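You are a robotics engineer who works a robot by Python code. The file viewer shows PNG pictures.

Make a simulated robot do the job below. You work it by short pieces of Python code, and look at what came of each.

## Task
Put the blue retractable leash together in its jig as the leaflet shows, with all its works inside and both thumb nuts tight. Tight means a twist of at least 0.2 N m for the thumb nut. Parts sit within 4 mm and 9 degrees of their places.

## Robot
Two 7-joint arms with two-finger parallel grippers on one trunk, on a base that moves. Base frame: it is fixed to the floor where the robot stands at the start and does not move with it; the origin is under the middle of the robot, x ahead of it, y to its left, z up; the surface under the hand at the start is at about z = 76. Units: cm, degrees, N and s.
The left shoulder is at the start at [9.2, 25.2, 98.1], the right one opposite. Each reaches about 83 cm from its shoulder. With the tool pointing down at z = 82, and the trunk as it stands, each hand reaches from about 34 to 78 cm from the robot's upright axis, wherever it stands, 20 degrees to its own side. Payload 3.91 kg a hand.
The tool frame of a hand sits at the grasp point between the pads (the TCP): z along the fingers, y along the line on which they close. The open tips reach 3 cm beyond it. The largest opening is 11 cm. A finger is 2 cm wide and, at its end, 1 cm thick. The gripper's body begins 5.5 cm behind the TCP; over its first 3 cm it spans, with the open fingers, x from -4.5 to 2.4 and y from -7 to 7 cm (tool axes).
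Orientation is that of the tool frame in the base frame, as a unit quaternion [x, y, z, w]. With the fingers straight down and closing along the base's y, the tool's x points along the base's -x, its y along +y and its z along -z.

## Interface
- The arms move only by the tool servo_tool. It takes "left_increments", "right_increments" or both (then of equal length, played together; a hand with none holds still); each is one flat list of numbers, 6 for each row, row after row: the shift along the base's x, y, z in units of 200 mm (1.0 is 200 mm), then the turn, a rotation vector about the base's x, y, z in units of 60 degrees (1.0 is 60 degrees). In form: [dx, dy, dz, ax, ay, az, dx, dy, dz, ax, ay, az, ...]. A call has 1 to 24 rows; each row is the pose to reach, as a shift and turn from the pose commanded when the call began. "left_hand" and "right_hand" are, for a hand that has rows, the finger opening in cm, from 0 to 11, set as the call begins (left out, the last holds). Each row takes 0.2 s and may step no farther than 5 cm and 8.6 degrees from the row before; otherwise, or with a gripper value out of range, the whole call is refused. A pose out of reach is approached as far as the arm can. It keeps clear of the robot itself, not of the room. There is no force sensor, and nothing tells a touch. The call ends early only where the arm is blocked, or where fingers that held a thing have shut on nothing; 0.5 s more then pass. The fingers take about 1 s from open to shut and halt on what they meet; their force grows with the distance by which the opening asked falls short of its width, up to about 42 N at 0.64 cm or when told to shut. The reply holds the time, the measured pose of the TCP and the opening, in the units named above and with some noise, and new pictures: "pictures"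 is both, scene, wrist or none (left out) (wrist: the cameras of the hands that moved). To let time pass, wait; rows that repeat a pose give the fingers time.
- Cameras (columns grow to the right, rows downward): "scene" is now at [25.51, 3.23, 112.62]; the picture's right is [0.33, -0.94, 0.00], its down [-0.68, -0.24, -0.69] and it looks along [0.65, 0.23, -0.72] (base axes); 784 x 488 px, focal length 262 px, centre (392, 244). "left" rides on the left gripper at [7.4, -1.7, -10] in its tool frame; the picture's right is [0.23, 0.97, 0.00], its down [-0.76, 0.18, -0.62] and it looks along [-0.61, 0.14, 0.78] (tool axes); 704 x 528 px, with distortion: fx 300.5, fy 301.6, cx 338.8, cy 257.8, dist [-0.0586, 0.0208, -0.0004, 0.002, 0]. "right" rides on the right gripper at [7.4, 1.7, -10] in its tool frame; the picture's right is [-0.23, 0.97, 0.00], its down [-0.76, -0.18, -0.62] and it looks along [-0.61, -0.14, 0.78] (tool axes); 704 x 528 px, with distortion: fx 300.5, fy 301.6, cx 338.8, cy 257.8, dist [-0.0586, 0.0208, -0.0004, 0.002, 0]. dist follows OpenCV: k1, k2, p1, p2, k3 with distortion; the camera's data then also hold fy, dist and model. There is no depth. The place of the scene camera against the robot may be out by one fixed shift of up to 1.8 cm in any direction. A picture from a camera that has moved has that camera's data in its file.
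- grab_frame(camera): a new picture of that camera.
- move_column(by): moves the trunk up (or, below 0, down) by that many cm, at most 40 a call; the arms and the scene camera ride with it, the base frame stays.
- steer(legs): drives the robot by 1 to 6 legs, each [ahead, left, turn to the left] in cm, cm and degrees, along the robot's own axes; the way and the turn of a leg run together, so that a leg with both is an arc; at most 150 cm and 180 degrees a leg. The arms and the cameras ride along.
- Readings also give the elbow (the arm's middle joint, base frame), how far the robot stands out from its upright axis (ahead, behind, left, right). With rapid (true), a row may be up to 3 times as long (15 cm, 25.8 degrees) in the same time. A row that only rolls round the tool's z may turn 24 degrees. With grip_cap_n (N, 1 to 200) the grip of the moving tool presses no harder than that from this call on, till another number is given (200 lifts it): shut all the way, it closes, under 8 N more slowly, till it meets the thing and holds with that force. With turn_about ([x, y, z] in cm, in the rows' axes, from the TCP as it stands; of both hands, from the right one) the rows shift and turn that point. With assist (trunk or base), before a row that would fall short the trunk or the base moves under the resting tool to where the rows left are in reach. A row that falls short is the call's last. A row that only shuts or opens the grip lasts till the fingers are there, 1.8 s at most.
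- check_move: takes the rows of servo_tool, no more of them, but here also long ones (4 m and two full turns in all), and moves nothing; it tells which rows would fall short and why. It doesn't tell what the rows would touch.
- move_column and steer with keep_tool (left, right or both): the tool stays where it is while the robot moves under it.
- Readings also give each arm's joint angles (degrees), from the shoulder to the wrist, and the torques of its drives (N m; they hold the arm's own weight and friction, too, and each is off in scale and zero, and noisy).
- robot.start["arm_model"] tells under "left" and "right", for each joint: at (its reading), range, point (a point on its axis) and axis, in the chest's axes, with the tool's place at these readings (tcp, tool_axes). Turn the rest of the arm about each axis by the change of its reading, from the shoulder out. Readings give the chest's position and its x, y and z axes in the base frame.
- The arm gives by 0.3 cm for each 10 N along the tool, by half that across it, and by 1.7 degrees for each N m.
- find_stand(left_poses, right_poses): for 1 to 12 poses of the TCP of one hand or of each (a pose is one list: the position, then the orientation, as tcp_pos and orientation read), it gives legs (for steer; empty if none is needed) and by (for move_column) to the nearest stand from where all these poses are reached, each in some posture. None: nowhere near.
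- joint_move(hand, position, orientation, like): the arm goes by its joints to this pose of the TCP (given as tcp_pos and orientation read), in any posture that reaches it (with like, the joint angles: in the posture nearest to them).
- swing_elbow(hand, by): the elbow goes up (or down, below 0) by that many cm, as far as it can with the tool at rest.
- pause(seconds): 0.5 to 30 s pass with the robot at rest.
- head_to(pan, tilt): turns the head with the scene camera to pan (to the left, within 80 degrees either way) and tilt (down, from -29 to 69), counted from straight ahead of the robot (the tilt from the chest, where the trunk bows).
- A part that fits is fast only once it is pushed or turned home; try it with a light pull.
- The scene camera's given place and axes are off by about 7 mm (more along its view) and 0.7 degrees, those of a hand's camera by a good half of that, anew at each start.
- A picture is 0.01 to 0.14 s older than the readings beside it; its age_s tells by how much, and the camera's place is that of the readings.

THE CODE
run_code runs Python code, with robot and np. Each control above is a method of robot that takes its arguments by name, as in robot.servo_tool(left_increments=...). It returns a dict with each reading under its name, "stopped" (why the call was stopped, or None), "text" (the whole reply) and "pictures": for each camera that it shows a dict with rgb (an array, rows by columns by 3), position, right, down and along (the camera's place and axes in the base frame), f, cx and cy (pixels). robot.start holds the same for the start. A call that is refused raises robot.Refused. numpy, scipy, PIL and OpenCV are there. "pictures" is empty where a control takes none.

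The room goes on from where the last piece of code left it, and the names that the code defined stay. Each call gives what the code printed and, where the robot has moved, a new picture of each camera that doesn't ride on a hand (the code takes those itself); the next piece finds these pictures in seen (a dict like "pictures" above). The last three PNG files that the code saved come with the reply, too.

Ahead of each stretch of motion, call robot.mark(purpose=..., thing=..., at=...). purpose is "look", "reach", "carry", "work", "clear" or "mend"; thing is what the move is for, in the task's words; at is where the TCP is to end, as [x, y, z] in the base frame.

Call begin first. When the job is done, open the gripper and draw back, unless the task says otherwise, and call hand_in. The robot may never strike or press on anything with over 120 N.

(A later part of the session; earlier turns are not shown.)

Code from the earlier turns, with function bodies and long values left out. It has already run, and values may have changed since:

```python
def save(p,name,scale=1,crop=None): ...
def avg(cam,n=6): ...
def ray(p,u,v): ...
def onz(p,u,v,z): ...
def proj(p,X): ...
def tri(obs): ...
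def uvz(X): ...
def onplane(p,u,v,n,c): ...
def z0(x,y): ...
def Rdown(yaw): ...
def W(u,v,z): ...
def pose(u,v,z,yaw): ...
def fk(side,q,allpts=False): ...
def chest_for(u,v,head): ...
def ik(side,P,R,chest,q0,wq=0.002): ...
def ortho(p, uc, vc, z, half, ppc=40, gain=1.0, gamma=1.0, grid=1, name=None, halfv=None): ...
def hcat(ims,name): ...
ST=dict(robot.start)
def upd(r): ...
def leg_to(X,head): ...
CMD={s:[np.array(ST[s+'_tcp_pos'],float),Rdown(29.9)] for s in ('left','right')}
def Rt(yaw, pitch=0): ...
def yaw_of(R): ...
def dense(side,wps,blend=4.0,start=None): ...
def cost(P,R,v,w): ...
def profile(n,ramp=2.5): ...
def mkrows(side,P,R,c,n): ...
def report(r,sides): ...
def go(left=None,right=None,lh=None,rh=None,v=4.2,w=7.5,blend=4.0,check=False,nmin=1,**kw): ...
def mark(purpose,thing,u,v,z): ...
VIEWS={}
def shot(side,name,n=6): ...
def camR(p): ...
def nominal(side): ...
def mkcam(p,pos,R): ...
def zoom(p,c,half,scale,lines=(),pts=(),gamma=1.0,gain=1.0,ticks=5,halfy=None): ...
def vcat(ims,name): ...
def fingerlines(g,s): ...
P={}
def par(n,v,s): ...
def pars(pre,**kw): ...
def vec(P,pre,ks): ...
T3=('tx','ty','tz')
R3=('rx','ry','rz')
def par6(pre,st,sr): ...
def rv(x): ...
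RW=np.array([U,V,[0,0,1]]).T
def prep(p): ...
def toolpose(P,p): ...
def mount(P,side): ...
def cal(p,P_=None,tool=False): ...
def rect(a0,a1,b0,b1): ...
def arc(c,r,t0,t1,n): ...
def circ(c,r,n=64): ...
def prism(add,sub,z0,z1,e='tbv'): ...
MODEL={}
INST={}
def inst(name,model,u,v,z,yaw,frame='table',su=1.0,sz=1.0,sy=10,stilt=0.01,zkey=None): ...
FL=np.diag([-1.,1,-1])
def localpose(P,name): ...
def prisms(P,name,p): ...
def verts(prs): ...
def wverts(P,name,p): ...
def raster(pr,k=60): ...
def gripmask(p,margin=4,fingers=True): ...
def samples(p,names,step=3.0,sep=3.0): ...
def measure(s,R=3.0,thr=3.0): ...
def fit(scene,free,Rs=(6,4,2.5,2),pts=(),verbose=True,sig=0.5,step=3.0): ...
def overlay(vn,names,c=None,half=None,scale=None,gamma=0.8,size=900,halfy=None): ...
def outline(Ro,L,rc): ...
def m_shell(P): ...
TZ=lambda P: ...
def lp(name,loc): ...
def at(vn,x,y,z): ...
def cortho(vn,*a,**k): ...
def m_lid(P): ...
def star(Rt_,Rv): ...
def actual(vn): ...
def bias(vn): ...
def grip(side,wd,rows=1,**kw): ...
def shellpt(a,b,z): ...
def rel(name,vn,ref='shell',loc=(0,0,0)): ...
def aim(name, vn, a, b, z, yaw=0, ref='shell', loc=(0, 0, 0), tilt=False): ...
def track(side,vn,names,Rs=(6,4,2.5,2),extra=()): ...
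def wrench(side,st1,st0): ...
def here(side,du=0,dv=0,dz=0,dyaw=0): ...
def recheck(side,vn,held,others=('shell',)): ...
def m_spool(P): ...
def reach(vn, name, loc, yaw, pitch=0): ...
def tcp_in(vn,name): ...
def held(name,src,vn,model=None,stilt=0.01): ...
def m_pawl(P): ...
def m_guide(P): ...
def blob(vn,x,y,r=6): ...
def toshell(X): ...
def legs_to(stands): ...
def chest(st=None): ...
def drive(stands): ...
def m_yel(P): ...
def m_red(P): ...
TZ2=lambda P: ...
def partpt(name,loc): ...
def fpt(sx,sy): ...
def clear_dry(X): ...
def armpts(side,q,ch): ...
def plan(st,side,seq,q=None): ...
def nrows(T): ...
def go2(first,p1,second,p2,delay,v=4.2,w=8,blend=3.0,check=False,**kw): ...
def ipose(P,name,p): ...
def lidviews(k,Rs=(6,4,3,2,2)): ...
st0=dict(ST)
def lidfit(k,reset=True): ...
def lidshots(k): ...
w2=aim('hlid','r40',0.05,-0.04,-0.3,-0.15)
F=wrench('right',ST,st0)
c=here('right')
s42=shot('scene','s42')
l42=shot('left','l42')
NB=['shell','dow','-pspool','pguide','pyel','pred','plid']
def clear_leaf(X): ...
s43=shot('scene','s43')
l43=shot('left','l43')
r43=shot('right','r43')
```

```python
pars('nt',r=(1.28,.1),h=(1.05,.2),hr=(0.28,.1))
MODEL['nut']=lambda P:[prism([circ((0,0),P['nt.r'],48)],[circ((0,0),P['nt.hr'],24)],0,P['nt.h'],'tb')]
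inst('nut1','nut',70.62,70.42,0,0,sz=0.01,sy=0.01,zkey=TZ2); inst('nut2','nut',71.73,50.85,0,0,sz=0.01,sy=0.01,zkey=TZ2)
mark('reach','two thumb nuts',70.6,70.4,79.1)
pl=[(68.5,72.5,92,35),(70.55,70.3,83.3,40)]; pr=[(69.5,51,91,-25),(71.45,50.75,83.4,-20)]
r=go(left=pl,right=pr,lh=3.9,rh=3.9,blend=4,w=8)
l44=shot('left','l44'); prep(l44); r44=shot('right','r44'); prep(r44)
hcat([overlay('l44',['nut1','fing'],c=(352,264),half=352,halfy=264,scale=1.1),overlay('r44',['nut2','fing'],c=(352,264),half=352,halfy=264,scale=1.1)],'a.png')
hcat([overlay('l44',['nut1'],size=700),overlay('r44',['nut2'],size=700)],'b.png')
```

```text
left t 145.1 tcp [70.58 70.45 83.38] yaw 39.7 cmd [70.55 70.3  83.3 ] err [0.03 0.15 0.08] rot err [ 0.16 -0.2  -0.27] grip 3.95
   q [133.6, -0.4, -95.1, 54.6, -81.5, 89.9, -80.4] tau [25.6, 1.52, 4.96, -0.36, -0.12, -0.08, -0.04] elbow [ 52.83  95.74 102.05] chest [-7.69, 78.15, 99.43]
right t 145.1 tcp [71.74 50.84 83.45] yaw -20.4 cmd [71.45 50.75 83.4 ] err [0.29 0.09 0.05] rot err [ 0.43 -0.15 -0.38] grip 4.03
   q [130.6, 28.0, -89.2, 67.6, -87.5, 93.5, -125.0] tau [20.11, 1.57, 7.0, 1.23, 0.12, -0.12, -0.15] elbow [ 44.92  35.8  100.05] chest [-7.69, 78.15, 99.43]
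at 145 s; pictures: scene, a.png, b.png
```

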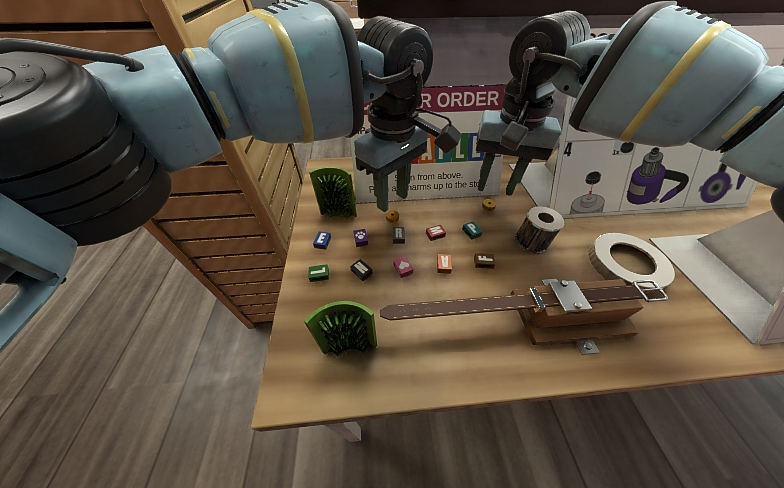

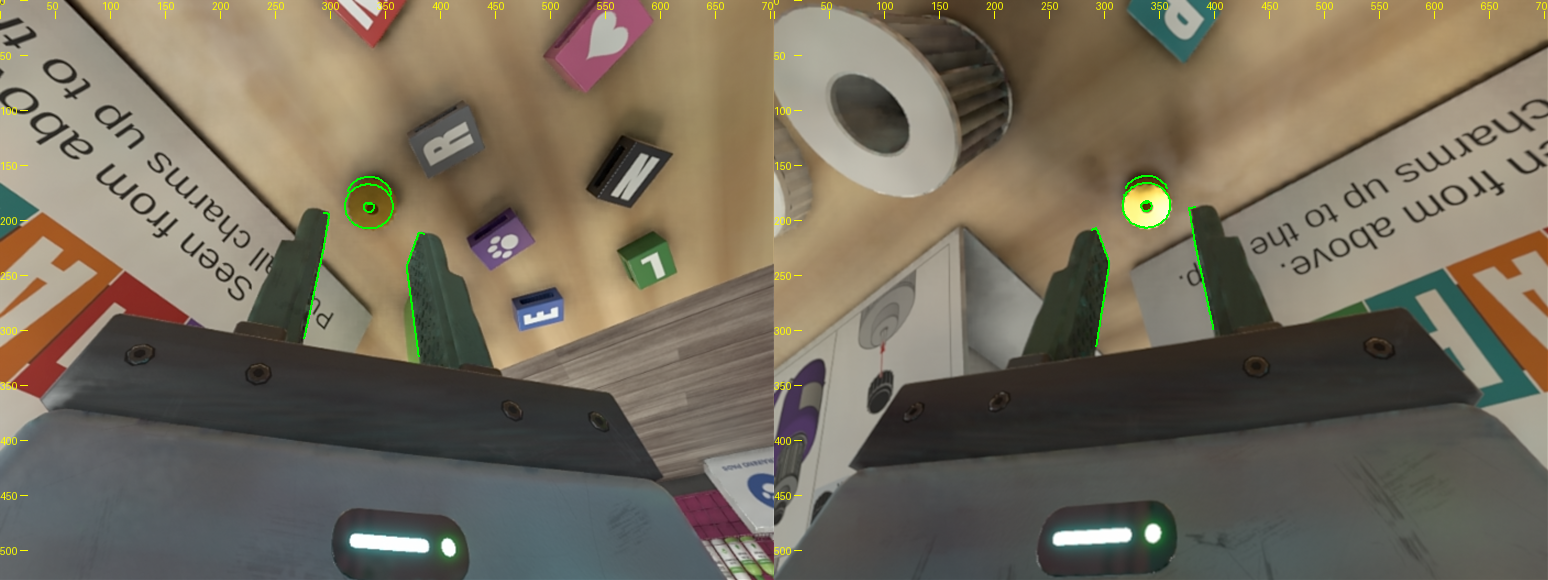

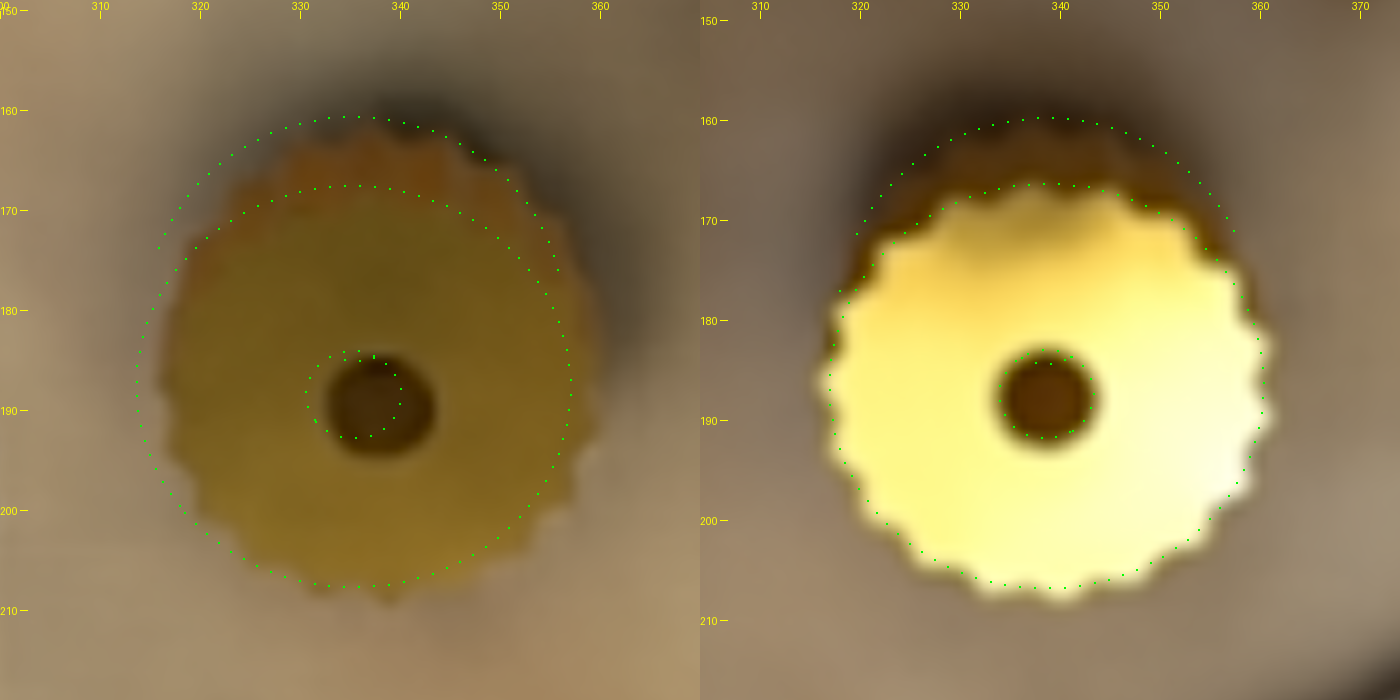

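```python
P['nt.hr']=0.32; P['nt.h']=1.0
def hole(vn,x,y,r=8):
    im=VIEWS[vn]['rgb'].sum(2); 
    for _ in range(2):
        x0,y0=int(round(x)),int(round(y)); s=im[y0-r:y0+r+1,x0-r:x0+r+1]; lo_=s[r-2:r+3,r-2:r+3].mean(); hi_=np.median(np.r_[s[0],s[-1],s[:,0],s[:,-1]])
        wv=np.clip(((hi_-s)/(hi_-lo_)-0.3)/0.4,0,1); yy,xx=np.mgrid[y0-r:y0+r+1,x0-r:x0+r+1]; x,y=(wv*xx).sum()/wv.sum(),(wv*yy).sum()/wv.sum()
    return x,y
ntop=lambda n:lp(n,lambda Q:[0,0,Q['nt.h']])
PN=[('l44',ntop('nut1'),hole('l44',338,189.5)),('r44',ntop('nut2'),hole('r44',338.7,187.7))]; print([p[2] for p in PN])
SN={'s43':['nut1','nut2'],'l43':['nut1','nut2','fing'],'r43':['nut2'],'l44':['nut1','fing'],'r44':['nut2']}
fit(SN,['nut1','nut2','nt']+list(SN),Rs=(3,2,2),pts=PN,verbose=2,step=2)
print(tcp_in('l44','nut1'),bias('l44')); print(tcp_in('r44','nut2'),bias('r44'))
wl=reach('l44','nut1',(0,0,3.22),40); wr=reach('r44','nut2',(0,0,3.22),-20); print(wl[:3],wr[:3])
r=go(left=[wl],right=[wr],v=1.1)
l45=shot('left','l45'); prep(l45); r45=shot('right','r45'); prep(r45)
for vn,n in (('l45','nut1'),('r45','nut2')):
    x,y=proj(cal(VIEWS[vn]),ntop(n)(P,VIEWS[vn]))[0]; PN.append((vn,ntop(n),hole(vn,x,y,11))); SN[vn]=[n]; print(x,y,PN[-1][2])
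fit(SN,['nut1','nut2','nt','T2']+list(SN),Rs=(3,2,2),pts=PN,verbose=2,step=2)
print(tcp_in('l45','nut1'),bias('l45')); print(tcp_in('r45','nut2'),bias('r45'))
hcat([overlay('l45',['nut1','fing'],c=(338,220),half=65,size=750),overlay('r45',['nut2','fing'],c=(338,220),half=65,size=750)],'b.png')
```

```text
[(np.float64(337.9893555450322), np.float64(189.5633758893088)), (np.float64(338.5085200978157), np.float64(187.80511715240334))]
n 519 median |res| 0.31
s43 : tx -0.01(0.05), ty -0.03(0.05), tz 0.00(0.05), rx -0.01(0.07), ry 0.02(0.05), rz -0.06(0.06)
l43 : tx -0.03(0.05), ty 0.06(0.05), tz -0.04(0.05), rx 0.01(0.06), ry 0.03(0.07), rz 0.09(0.06)
r43 : tx -0.02(0.05), ty 0.01(0.04), tz -0.02(0.05), rx 0.00(0.07), ry 0.04(0.07), rz 0.01(0.07)
nt : r 1.27(0.00), h 0.97(0.02), hr 0.31(0.01)
nut1 : u 70.65(0.04), v 70.50(0.04)
nut2 : u 71.73(0.04), v 50.84(0.04)
l44 : tx 0.11(0.04), ty -0.05(0.04), tz -0.03(0.05), rx -0.01(0.08), ry -0.02(0.08), rz 0.00(0.08)
r44 : tx -0.04(0.04), ty 0.01(0.04), tz -0.04(0.05), rx 0.00(0.08), ry 0.01(0.08), rz 0.00(0.08)
(array([ 0.01, -0.06,  7.39]), array([ 0.03, -0.19, 39.74])) (array([0.11, 0.14, 0.02]), array([ 0.09, -0.16, -0.26]))
(array([-0.11,  0.06,  7.46]), array([  0.41,  -0.01, -20.45])) (array([0.17, 0.16, 0.  ]), array([ 0.4 , -0.08, -0.45]))
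(np.float64(70.5392832366123), np.float64(70.35841436832318), np.float64(79.13454253844262)) (np.float64(71.55851872411588), np.float64(50.68619392563067), np.float64(79.15746188135459))
left t 146.9 tcp [70.54 70.53 79.14] yaw 40.2 cmd [70.54 70.36 79.13] err [0.   0.17 0.01] rot err [ 0.2  -0.14 -0.02] grip 3.95
   q [130.0, -0.4, -96.7, 55.0, -83.5, 86.5, -79.6] tau [25.82, 1.27, 4.93, -0.62, -0.05, 0.01, -0.14] elbow [52.78 95.9  99.97] chest [-7.69, 78.16, 99.43]
right t 146.9 tcp [71.91 50.81 79.28] yaw -20.1 cmd [71.56 50.69 79.16] err [0.36 0.12 0.12] rot err [ 0.29 -0.05 -0.6 ] grip 4.03
   q [127.0, 27.8, -90.3, 67.5, -89.8, 90.0, -125.5] tau [19.86, 0.95, 6.94, 0.88, 0.18, -0.09, -0.21] elbow [44.89 36.12 98.15] chest [-7.69, 78.16, 99.43]
335.1249867726485 226.6297063372077 (np.float64(338.2553234504322), np.float64(228.2914465350371))
336.8628171861063 219.57853482575362 (np.float64(340.9678639862673), np.float64(218.1861967262399))
n 702 median |res| 0.33
T2 : z 76.03(0.05)
s43 : tx -0.01(0.05), ty -0.01(0.05), tz 0.01(0.05), rx -0.00(0.07), ry -0.00(0.06), rz -0.04(0.06)
l43 : tx -0.03(0.05), ty 0.06(0.05), tz -0.03(0.05), rx -0.01(0.06), ry 0.02(0.07), rz 0.11(0.06)
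r43 : tx -0.01(0.05), ty 0.05(0.04), tz -0.02(0.05), rx 0.03(0.07), ry 0.03(0.07), rz 0.04(0.07)
nt : r 1.26(0.01), h 0.98(0.01), hr 0.33(0.01)
nut1 : u 70.59(0.04), v 70.54(0.03)
nut2 : u 71.70(0.04), v 50.92(0.03)
l44 : tx 0.06(0.03), ty 0.00(0.03), tz -0.01(0.04), rx 0.00(0.08), ry -0.01(0.08), rz 0.00(0.08)
r44 : tx -0.04(0.04), ty 0.06(0.03), tz -0.05(0.04), rx 0.01(0.08), ry 0.01(0.08), rz 0.00(0.08)
l45 : tx 0.07(0.03), ty -0.06(0.04), tz -0.06(0.04), rx 0.01(0.08), ry -0.01(0.08), rz 0.00(0.08)
r45 : tx -0.04(0.04), ty -0.09(0.03), tz 0.06(0.04), rx -0.00(0.08), ry 0.01(0.08), rz 0.00(0.08)
(array([ 0.09, -0.04,  3.1 ]), array([ 0.08, -0.07, 40.2 ])) (array([ 0.14,  0.13, -0.01]), array([ 0.19, -0.21, -0.07]))
(array([ 0.15, -0.15,  3.31]), array([ -0.16,  -0.01, -20.09])) (array([0.29, 0.09, 0.17]), array([ 0.24, -0.06, -0.54]))
at 147 s; pictures: scene, b.png
```

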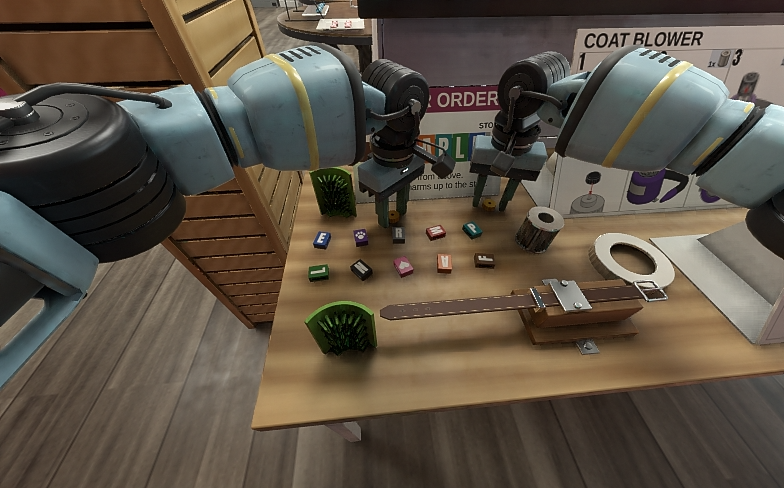

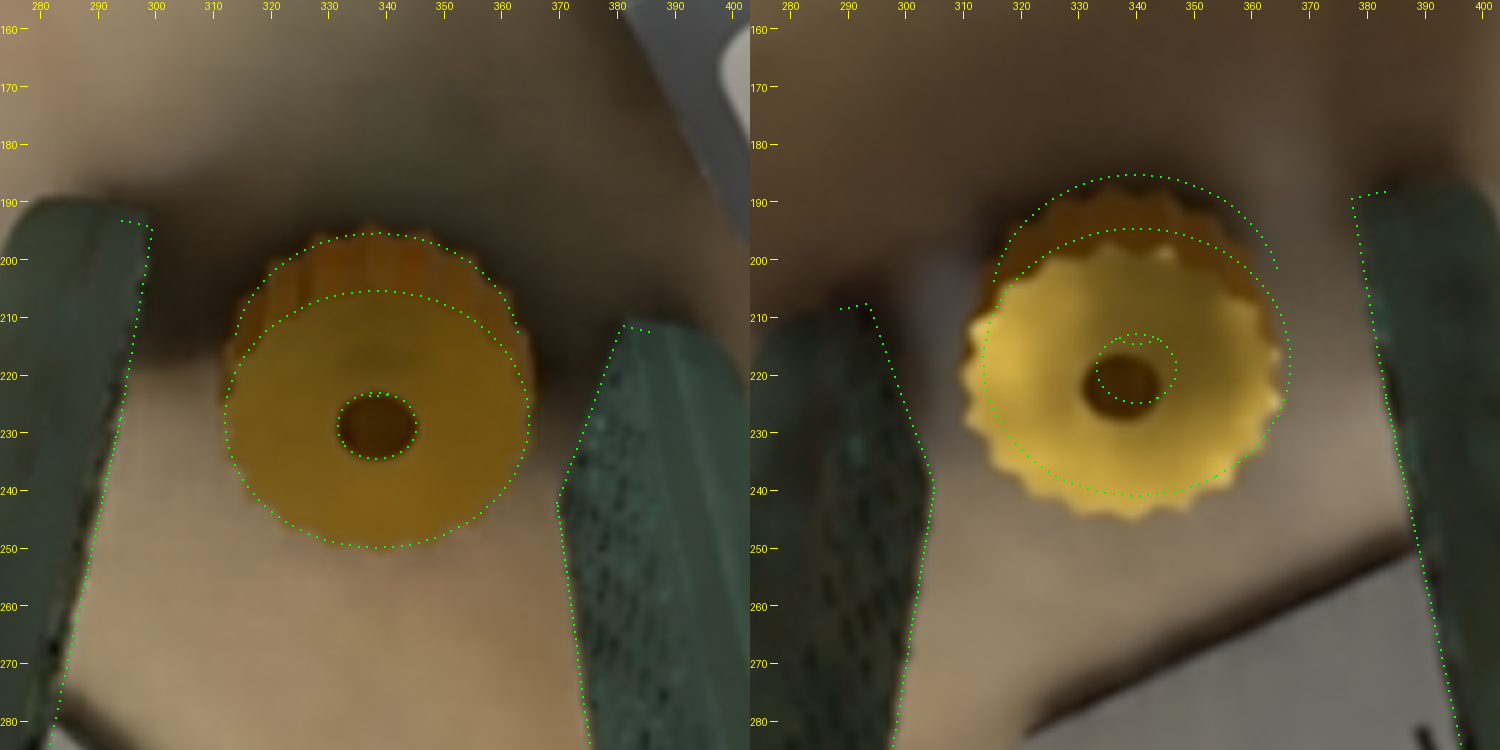

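```python
PN[-1]=('r45',ntop('nut2'),(337.2,222.0)); PN[-2]=('l45',ntop('nut1'),(338.4,228.8))
fit({'r43':['nut2']},['r45'],Rs=(2,),pts=PN[-1:])
fit(SN,['nut1','nut2','nt','T2']+list(SN),Rs=(2,2,2),pts=PN,verbose=2,step=2)
def inhand(vn,n):
    p=VIEWS[vn]; t,R=toolpose(P,p); return (R@FL).T@(ipose(P,n,p)[0]-t)
print(inhand('l45','nut1'),bias('l45')); print(inhand('r45','nut2'),bias('r45'))
hcat([overlay('l45',['nut1','fing'],c=(338,220),half=65,size=600),overlay('r45',['nut2','fing'],c=(338,220),half=65,size=600)],'b.png')
```

```text
n 31 median |res| 0.14
n 764 median |res| 0.34
T2 : z 76.04(0.05)
s43 : tx -0.00(0.05), ty -0.03(0.05), tz 0.02(0.05), rx -0.02(0.07), ry -0.02(0.06), rz -0.05(0.06)
l43 : tx -0.04(0.05), ty 0.06(0.05), tz -0.02(0.05), rx -0.05(0.06), ry -0.00(0.07), rz 0.10(0.06)
r43 : tx 0.00(0.05), ty 0.02(0.04), tz -0.00(0.05), rx 0.01(0.07), ry 0.01(0.07), rz 0.01(0.07)
nt : r 1.26(0.00), h 0.99(0.01), hr 0.33(0.00)
nut1 : u 70.59(0.04), v 70.52(0.03)
nut2 : u 71.71(0.04), v 50.87(0.03)
l44 : tx 0.06(0.03), ty -0.01(0.03), tz -0.00(0.04), rx -0.00(0.08), ry -0.01(0.08), rz 0.00(0.08)
r44 : tx -0.02(0.04), ty 0.01(0.03), tz -0.04(0.04), rx 0.00(0.08), ry 0.01(0.08), rz 0.00(0.08)
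l45 : tx 0.08(0.03), ty -0.07(0.03), tz -0.06(0.04), rx 0.01(0.08), ry -0.01(0.08), rz -0.00(0.08)
r45 : tx -0.09(0.04), ty 0.02(0.03), tz -0.02(0.04), rx 0.00(0.08), ry 0.01(0.08), rz 0.00(0.08)
[-0.05  0.08 -3.09] (array([ 0.14,  0.13, -0.  ]), array([ 0.19, -0.21, -0.07]))
[-0.12 -0.06 -3.22] (array([0.28, 0.21, 0.1 ]), array([ 0.24, -0.06, -0.54]))
at 147 s; pictures: b.png
```

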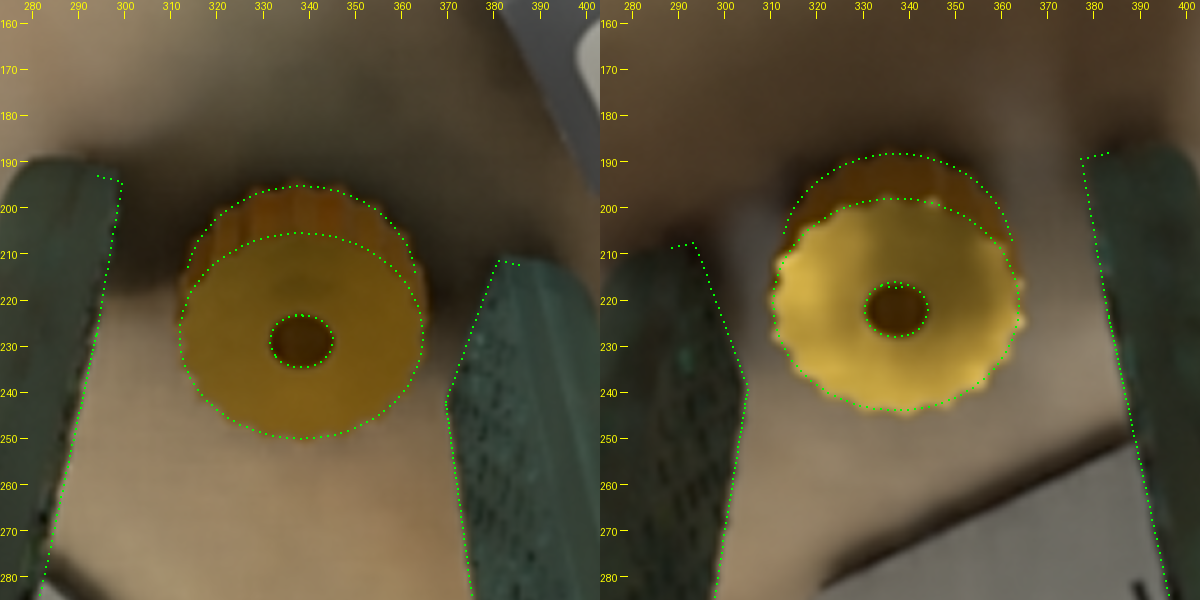

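```python
def hshift(side,x,y,z):
    H=CMD[side][1].as_matrix()@FL; return (*uvz(CMD[side][0]+H@np.array([x,y,z])),CMD[side][1])
r=go(left=[hshift('left',-0.04,0.04,0.09)],right=[hshift('right',-0.12,-0.04,0)],v=1.0)
r=upd(robot.servo_tool(left_increments=[0.0]*6,right_increments=[0.0]*6,left_hand=0,right_hand=0)); report(r,['left','right'])
assert 2.2<r['left_grip_width']<2.8 and 2.2<r['right_grip_width']<2.8
l46=shot('left','l46'); prep(l46); r46=shot('right','r46'); prep(r46)
cl=here('left'); cr=here('right')
mark('carry','two thumb nuts to the jig',49,-39.5,83.2)
pl=[(cl[0],cl[1],85,48),(67,74,93,85),(49,98,100,185)]; pr=[(cr[0],cr[1],85,-20),(68,51,93,-10),(47,54,100,35)]
go(left=pl,right=pr,blend=2,w=8.3,check=True)
r=go(left=pl,right=pr,blend=2,w=8.3)
l47=shot('left','l47'); prep(l47); r47=shot('right','r47'); prep(r47)
vcat([hcat([zoom(VIEWS[s+k],(338,222),50,7,gamma=0.7,halfy=40) for s in 'lr'],'t.jpg') for k in ('46','47')],'a.png')
```

```text
left t 147.5 tcp [70.48 70.47 79.2 ] yaw 40.2 cmd [70.48 70.36 79.22] err [-0.01  0.11 -0.02] rot err [ 0.2  -0.14 -0.02] grip 3.95
   q [129.9, -0.3, -96.7, 55.3, -83.6, 86.4, -79.4] tau [26.46, 1.17, 4.8, -0.56, -0.01, 0.0, -0.11] elbow [52.84 95.75 99.76] chest [-7.73, 78.24, 99.48]
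right t 147.5 tcp [71.78 50.92 79.31] yaw -20.1 cmd [71.43 50.69 79.16] err [0.35 0.24 0.15] rot err [ 0.29 -0.05 -0.6 ] grip 4.03
   q [127.6, 27.9, -91.8, 67.7, -88.8, 89.1, -125.4] tau [19.88, 1.1, 7.11, 0.82, 0.16, -0.03, -0.19] elbow [44.91 36.25 98.58] chest [-7.73, 78.24, 99.48]
left t 148.0 tcp [70.5  70.46 79.2 ] yaw 40.2 cmd [70.48 70.36 79.22] err [ 0.01  0.1  -0.02] rot err [ 0.2  -0.14 -0.02] grip 2.47
   q [129.9, -0.3, -96.7, 55.3, -83.6, 86.4, -79.4] tau [25.74, 1.1, 5.18, -0.53, 0.02, -0.01, -0.16] elbow [52.84 95.75 99.76] chest [-7.71, 78.24, 99.47]
right t 148.0 tcp [71.71 50.92 79.26] yaw -20.1 cmd [71.43 50.69 79.16] err [0.28 0.23 0.1 ] rot err [ 0.29 -0.05 -0.6 ] grip 2.45
   q [127.6, 28.0, -91.8, 68.1, -88.8, 89.1, -125.2] tau [20.44, 1.46, 7.12, 0.89, 0.18, -0.06, -0.18] elbow [44.94 35.75 98.8 ] chest [-7.71, 78.24, 99.47]
21 rows: every row is in reach
left t 152.6 tcp [48.97 98.16 99.98] yaw -175.3 cmd [ 49.  98. 100.] err [-0.03  0.16 -0.02] rot err [-0.35 -0.08 -0.25] grip 2.46
   q [159.0, 56.3, -86.2, 122.9, -57.5, 104.7, 81.7] tau [13.66, -4.29, 4.89, -3.69, 0.0, 0.03, -0.22] elbow [ 40.   125.96 109.83] chest [-7.74, 78.27, 99.4]
right t 152.6 tcp [ 47.22  54.19 100.12] yaw 34.6 cmd [ 47.  54. 100.] err [0.22 0.19 0.12] rot err [ 0.27  0.51 -0.45] grip 2.45
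   q [149.5, 46.7, -77.3, 117.6, -60.8, 107.4, -142.6] tau [12.14, -0.3, 6.31, -1.87, 0.1, -0.15, -0.21] elbow [ 35.82  27.46 108.78] chest [-7.74, 78.27, 99.4]
at 153 s; pictures: scene, a.png
```

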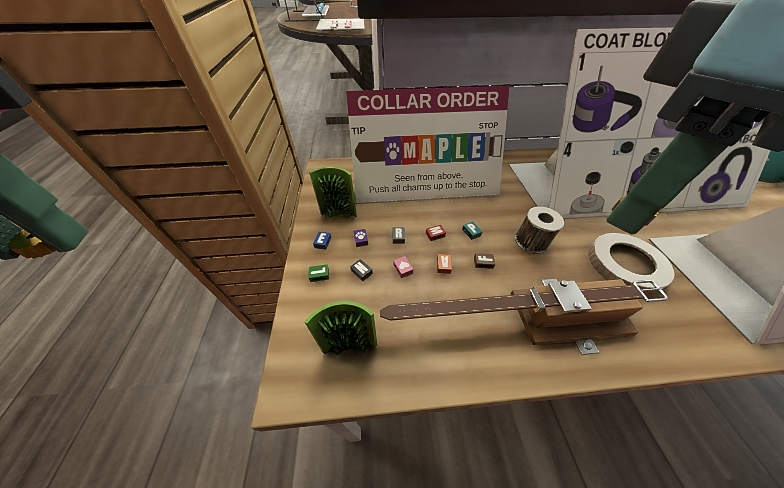

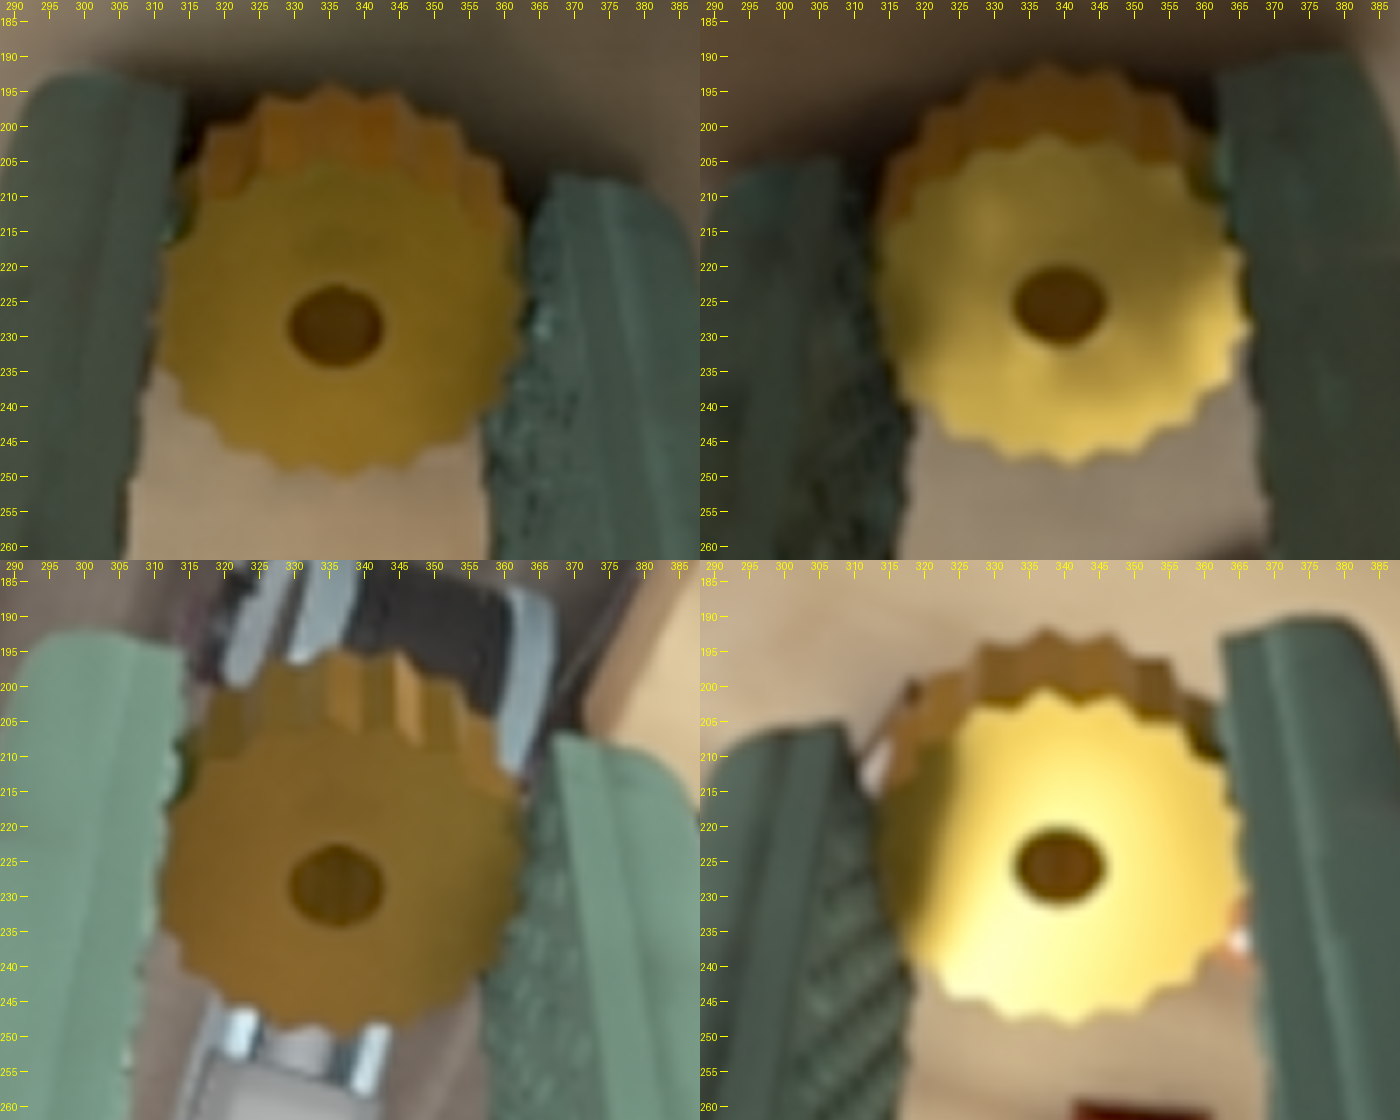

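```python
st=(3,-52,28)
plan(st,'left',[(49.2,-32,90,240),(49.2,-32,84,270),(49.2,-32,83,180),(49.2,-32,83,90),(49.2,-32,83,0)])
plan(st,'right',[(47.8,-47.2,90,60),(47.8,-47.2,84,80)])
mark('carry','two thumb nuts to the jig',49,-39.5,83.2)
r=drive([(-3,-22,14),(2.5,-53,28)])
s48=shot('scene','s48'); prep(s48); l48=shot('left','l48'); prep(l48); r48=shot('right','r48'); prep(r48)
hcat([overlay(n,NB+['fing'],c=(352,264),half=352,halfy=264,scale=1.1) for n in ('l48','r48')],'a.png')
```

```text
left (49.2, -32, 90, 240) [148.  31. -98. 105. -71.  89. 122.] err 0.0 elbow [ 32.  -6. 109.] leaf 15 dryer 67
   left (49.2, -32, 84, 270) [ 145.   31. -104.  108.  -76.   81.  154.] err 0.0 elbow [ 33.  -6. 107.] leaf 13 dryer 67
   left (49.2, -32, 83, 180) [ 140.   31. -100.  108.  -80.   84.   65.] err 0.0 elbow [ 33.  -6. 105.] leaf 12 dryer 67
   left (49.2, -32, 83, 90) [137.  32. -96. 108. -82.  87. -25.] err 0.0 elbow [ 34.  -5. 103.] leaf 12 dryer 67
   left (49.2, -32, 83, 0) [ 134.   32.  -93.  108.  -83.   89. -115.] err 0.0 elbow [ 34.  -5. 102.] leaf 12 dryer 67
   right (47.8, -47.2, 90, 60) [ 140.   20.  -86.  106.  -76.   95. -142.] err 0.0 elbow [ 49. -78. 106.] leaf 30 dryer 22
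   right (47.8, -47.2, 84, 80) [ 134.   21.  -89.  109.  -83.   91. -161.] err 0.0 elbow [ 50. -78. 102.] leaf 30 dryer 21
[[ -3.8 -99.9   1.9]
 [  3.6 -31.4  14. ]]
left t 164.9 tcp [ 35.87 -21.73 100.07] yaw -159.7 cmd [ 35.93 -21.99 100.  ] err [-0.05  0.26  0.07] rot err [-0.35 -0.13 -0.42] grip 2.46
   q [159.0, 56.3, -86.3, 122.9, -57.5, 104.6, 81.5] tau [13.53, -4.46, 4.74, -3.61, -0.07, 0.02, -0.14] elbow [ 19.49   2.83 109.58] chest [24.71, -45.85, 99.4]
right t 164.9 tcp [ 46.02 -64.57 100.03] yaw 50.3 cmd [ 45.92 -64.89 100.  ] err [0.1  0.32 0.03] rot err [ 0.08  0.5  -0.39] grip 2.45
   q [149.5, 46.7, -77.3, 117.6, -60.9, 107.4, -142.6] tau [12.82, -0.39, 6.28, -2.01, 0.18, -0.11, -0.2] elbow [ 42.49 -93.19 108.46] chest [24.71, -45.85, 99.4]
stand [  2.75 -51.98   0.  ] 27.9
at 165 s; pictures: scene, a.png
```

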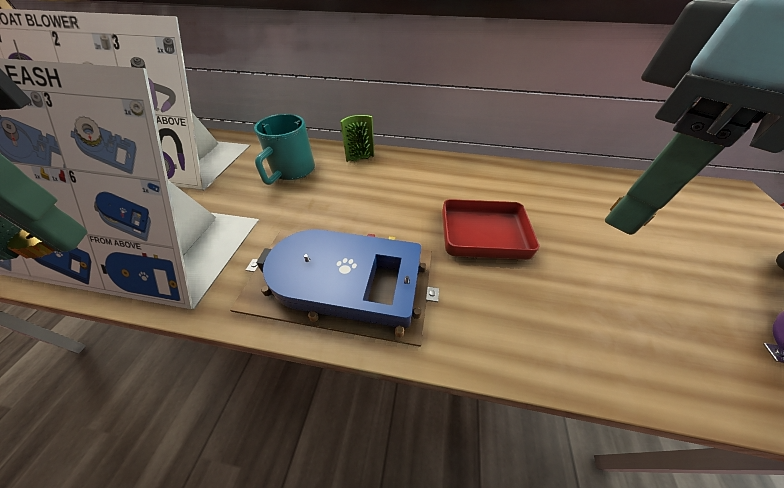

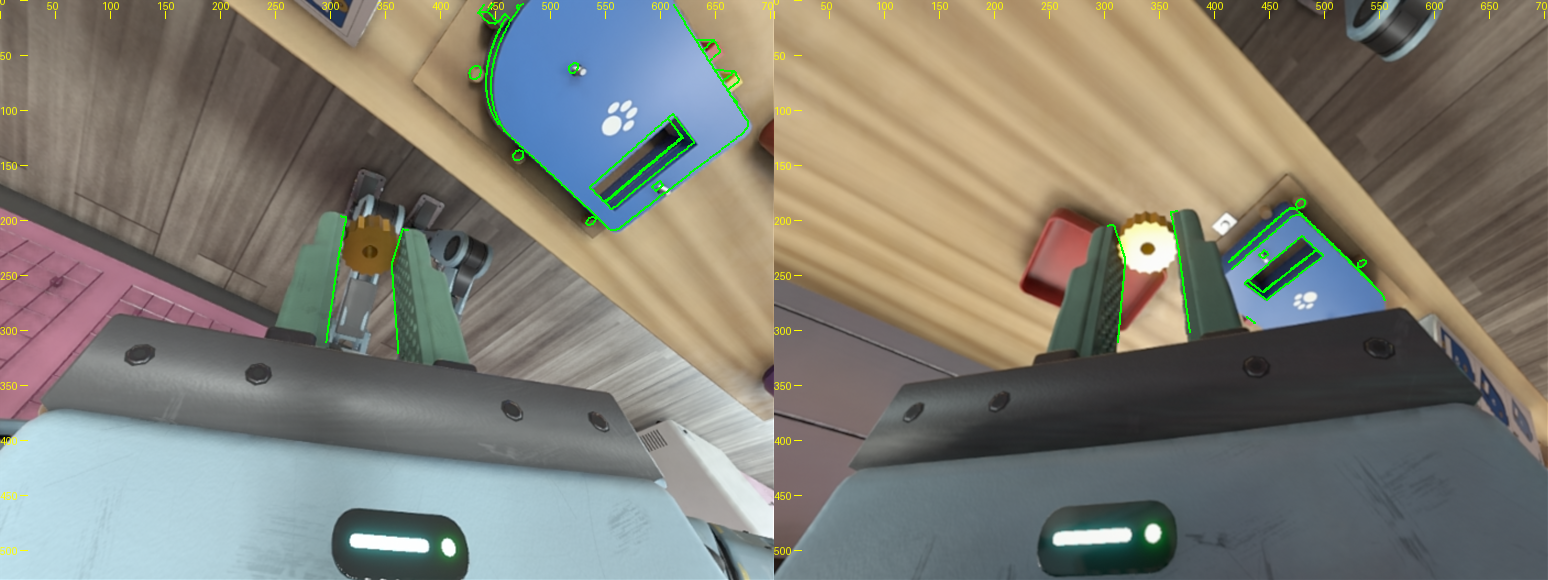

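```python
def nut_in_hand(vn,x,y,z):
    q=cal(VIEWS[vn],tool=True); X=onz(q,x,y,z-P['nt.h']); return FL@X-[0,0,P['nt.h']]
a=nut_in_hand('l47',336.0,228.6,3.17); b=nut_in_hand('r47',339.3,225.7,3.2); print(a,b)
inst('hn1','nut',*a,0,frame='tool',su=0.1,sz=0.05,sy=0.01); inst('hn2','nut',*b,0,frame='tool',su=0.1,sz=0.05,sy=0.01)
for n in ('s48','l48','r48'): par6(n,0.15,0.25)
fit({'s48':NB,'l48':NB},['s48','l48'],Rs=(5,3,2,2),verbose=2,step=2); print(bias('l48'))
tg=shellpt(0,0,2.5+3.0+3.17)-bias('l48')[0]
mark('carry','thumb nut onto the centre stud',*shellpt(0,0,5.67))
r=go(left=[(tg[0]-0.7,tg[1]+0.4,92,262),(*tg,275)],w=8,blend=3)
l49=shot('left','l49'); prep(l49); par6('l49',0.15,0.25)
NC=['-shell','dow','pguide','pyel','pred','plid']
fit({'l49':NC+['-hn1']},['l49'],Rs=(8,6,4,3,2),verbose=2,step=2); print(rel('hn1','l49')[0],bias('l49'))
overlay('l49',NC+['hn1'],c=(352,264),half=352,halfy=264,scale=1.8).save('a.png')
q=cal(l49); zoom(l49,(337,195),30,14,pts=proj(q,[RW@shellpt(0,0,z) for z in (1.5,2.5)])).save('b.png')
```

```text
[ 0.   -0.02 -3.17] [ 0.09 -0.01 -3.2 ]
n 893 median |res| 0.16
s48 : tx -0.07(0.06), ty -0.08(0.07), tz 0.06(0.07), rx -0.15(0.11), ry -0.15(0.10), rz 0.06(0.07)
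l48 : tx 0.04(0.03), ty 0.21(0.03), tz -0.23(0.04), rx -0.16(0.06), ry 0.16(0.08), rz 0.01(0.03)
(array([ 0.03,  0.43, -0.13]), array([-0.38,  0.06, -0.4 ]))
left t 167.7 tcp [ 49.07 -32.09  87.29] yaw -85.5 cmd [ 49.14 -32.46  87.27] err [-0.08  0.37  0.02] rot err [-0.02 -0.16 -0.54] grip 2.46
   q [149.9, 30.5, -104.8, 105.8, -71.6, 82.4, 155.5] tau [20.82, 0.35, 5.87, -1.81, -0.12, -0.08, -0.08] elbow [ 31.88  -6.75 109.19] chest [24.69, -45.85, 99.45]
n 318 median |res| 0.16
l49 : tx -0.00(0.02), ty 0.02(0.01), tz -0.05(0.01), rx -0.05(0.08), ry -0.07(0.11), rz 0.02(0.03)
[-0.02 -0.15  5.67] (array([0.01, 0.29, 0.04]), array([-0.04, -0.23, -0.53]))
at 168 s; pictures: scene, a.png, b.png
```

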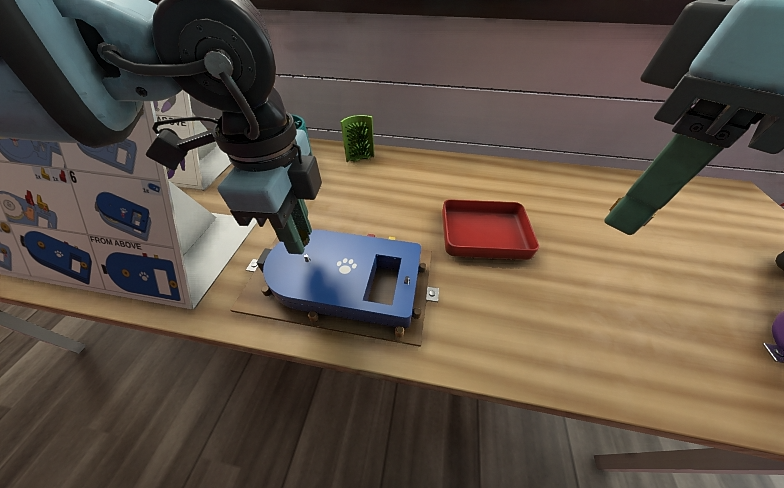

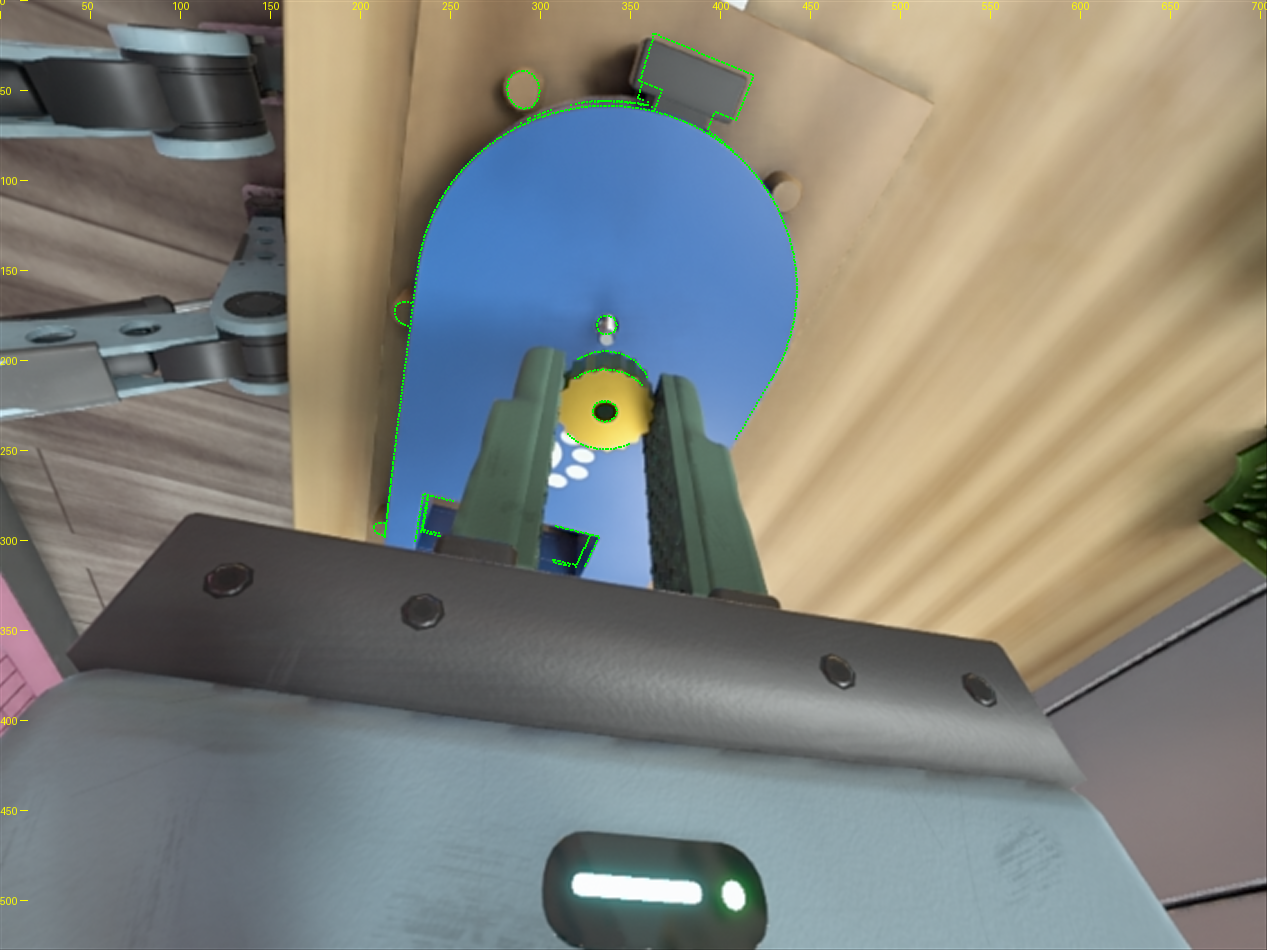

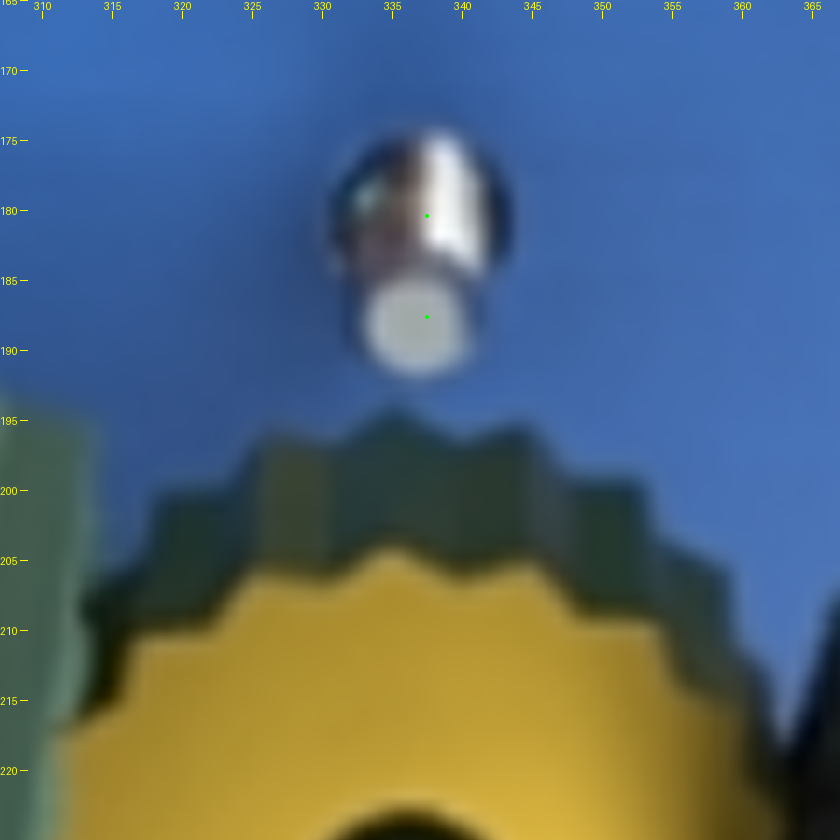

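```python
print(toshell(onz(cal(l49),336.7,188.2,P['shell.z']+2.58)))
def nutlook(side,vn,nut,Rs=(8,6,4,3,2),prev=None):
    p=shot(side,vn); prep(p); par6(vn,0.15,0.25)
    fit({vn:NC+['-'+nut]},[vn],Rs=Rs,verbose=2,step=2); print('nut in shell',rel(nut,vn)[0],'bias',bias(vn)); return p
S1=(-0.04,-0.01)
r=go(left=[aim('hn1','l49',*S1,4.4,None),aim('hn1','l49',*S1,2.9,None)],v=0.8,blend=0.5)
nutlook('left','l50','hn1'); st0=dict(ST)
```

```text
[-0.05 -0.01  2.58]
left t 169.2 tcp [ 49.21 -32.08  84.55] yaw -85.5 cmd [ 49.12 -32.32  84.5 ] err [0.08 0.24 0.05] rot err [-0.03 -0.32 -0.48] grip 2.46
   q [147.3, 30.7, -106.2, 106.9, -74.6, 80.0, 156.4] tau [20.57, 0.45, 5.98, -1.63, -0.16, -0.03, -0.11] elbow [ 32.16  -6.79 108.04] chest [24.69, -45.86, 99.45]
n 314 median |res| 0.21
l50 : tx -0.07(0.01), ty -0.05(0.01), tz -0.07(0.01), rx 0.49(0.11), ry 0.31(0.09), rz -0.38(0.03)
nut in shell [-0.04 -0.09  2.86] bias (array([0.02, 0.18, 0.  ]), array([ 0.57, -0.11, -0.91]))
at 169 s; pictures: scene
```

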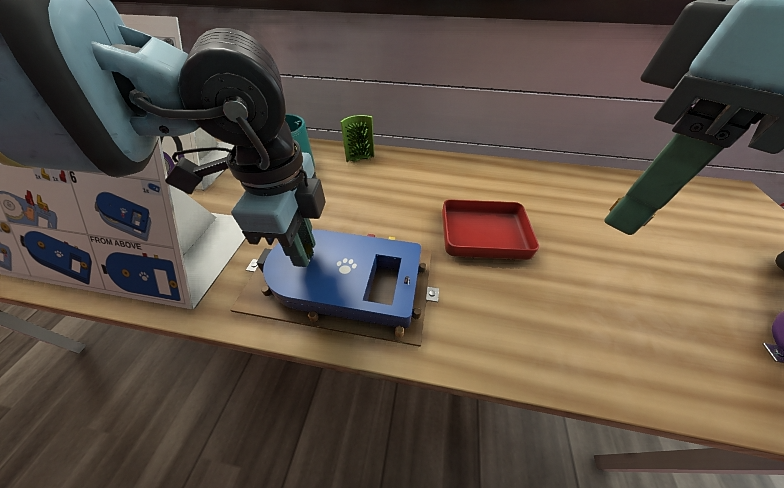

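```python
def m_lidtop(P):
    pr=m_lid(P)[0]; pr['e']='t'; pr['sub']=pr['sub'][:1]; pr['z0']=-2.2; return [pr]
MODEL['lidtop']=m_lidtop; INST['plid']['model']='lidtop'
NC=['dow','plid']
for vn in ('l49','l50'):
    par6(vn,0.15,0.1)
    for kk in T3+R3: P[vn+'.'+kk]=0
    fit({vn:NC+['-hn1']},[vn],Rs=(5,3,2,2),verbose=2,step=2); print(rel('hn1',vn)[0],bias(vn))
print(toshell(onz(cal(l49),336.7,188.2,P['shell.z']+2.58)))
overlay('l50',NC+['hn1'],c=(340,190),half=200,halfy=170,scale=3).save('a.png')
def nutlook(side,vn,nut,Rs=(8,6,4,3,2),prev=None):
    p=shot(side,vn); prep(p); par6(vn,0.15,0.1)
    fit({vn:NC+['-'+nut]},[vn],Rs=Rs,verbose=2,step=2); print('nut in shell',rel(nut,vn)[0],'bias',bias(vn)); return p
```

```text
n 342 median |res| 0.14
l49 : tx -0.01(0.01), ty 0.03(0.01), tz -0.06(0.01), rx -0.07(0.06), ry -0.11(0.07), rz 0.04(0.03)
[-0.02 -0.14  5.67] (array([0.01, 0.3 , 0.04]), array([-0.08, -0.26, -0.52]))
n 320 median |res| 0.19
l50 : tx -0.11(0.01), ty -0.01(0.01), tz -0.09(0.01), rx 0.13(0.07), ry -0.10(0.07), rz -0.16(0.03)
[-0.06 -0.07  2.84] (array([-0.02,  0.23, -0.01]), array([ 0.11, -0.39, -0.68]))
[-0.05 -0.    2.58]
at 169 s; pictures: a.png
```

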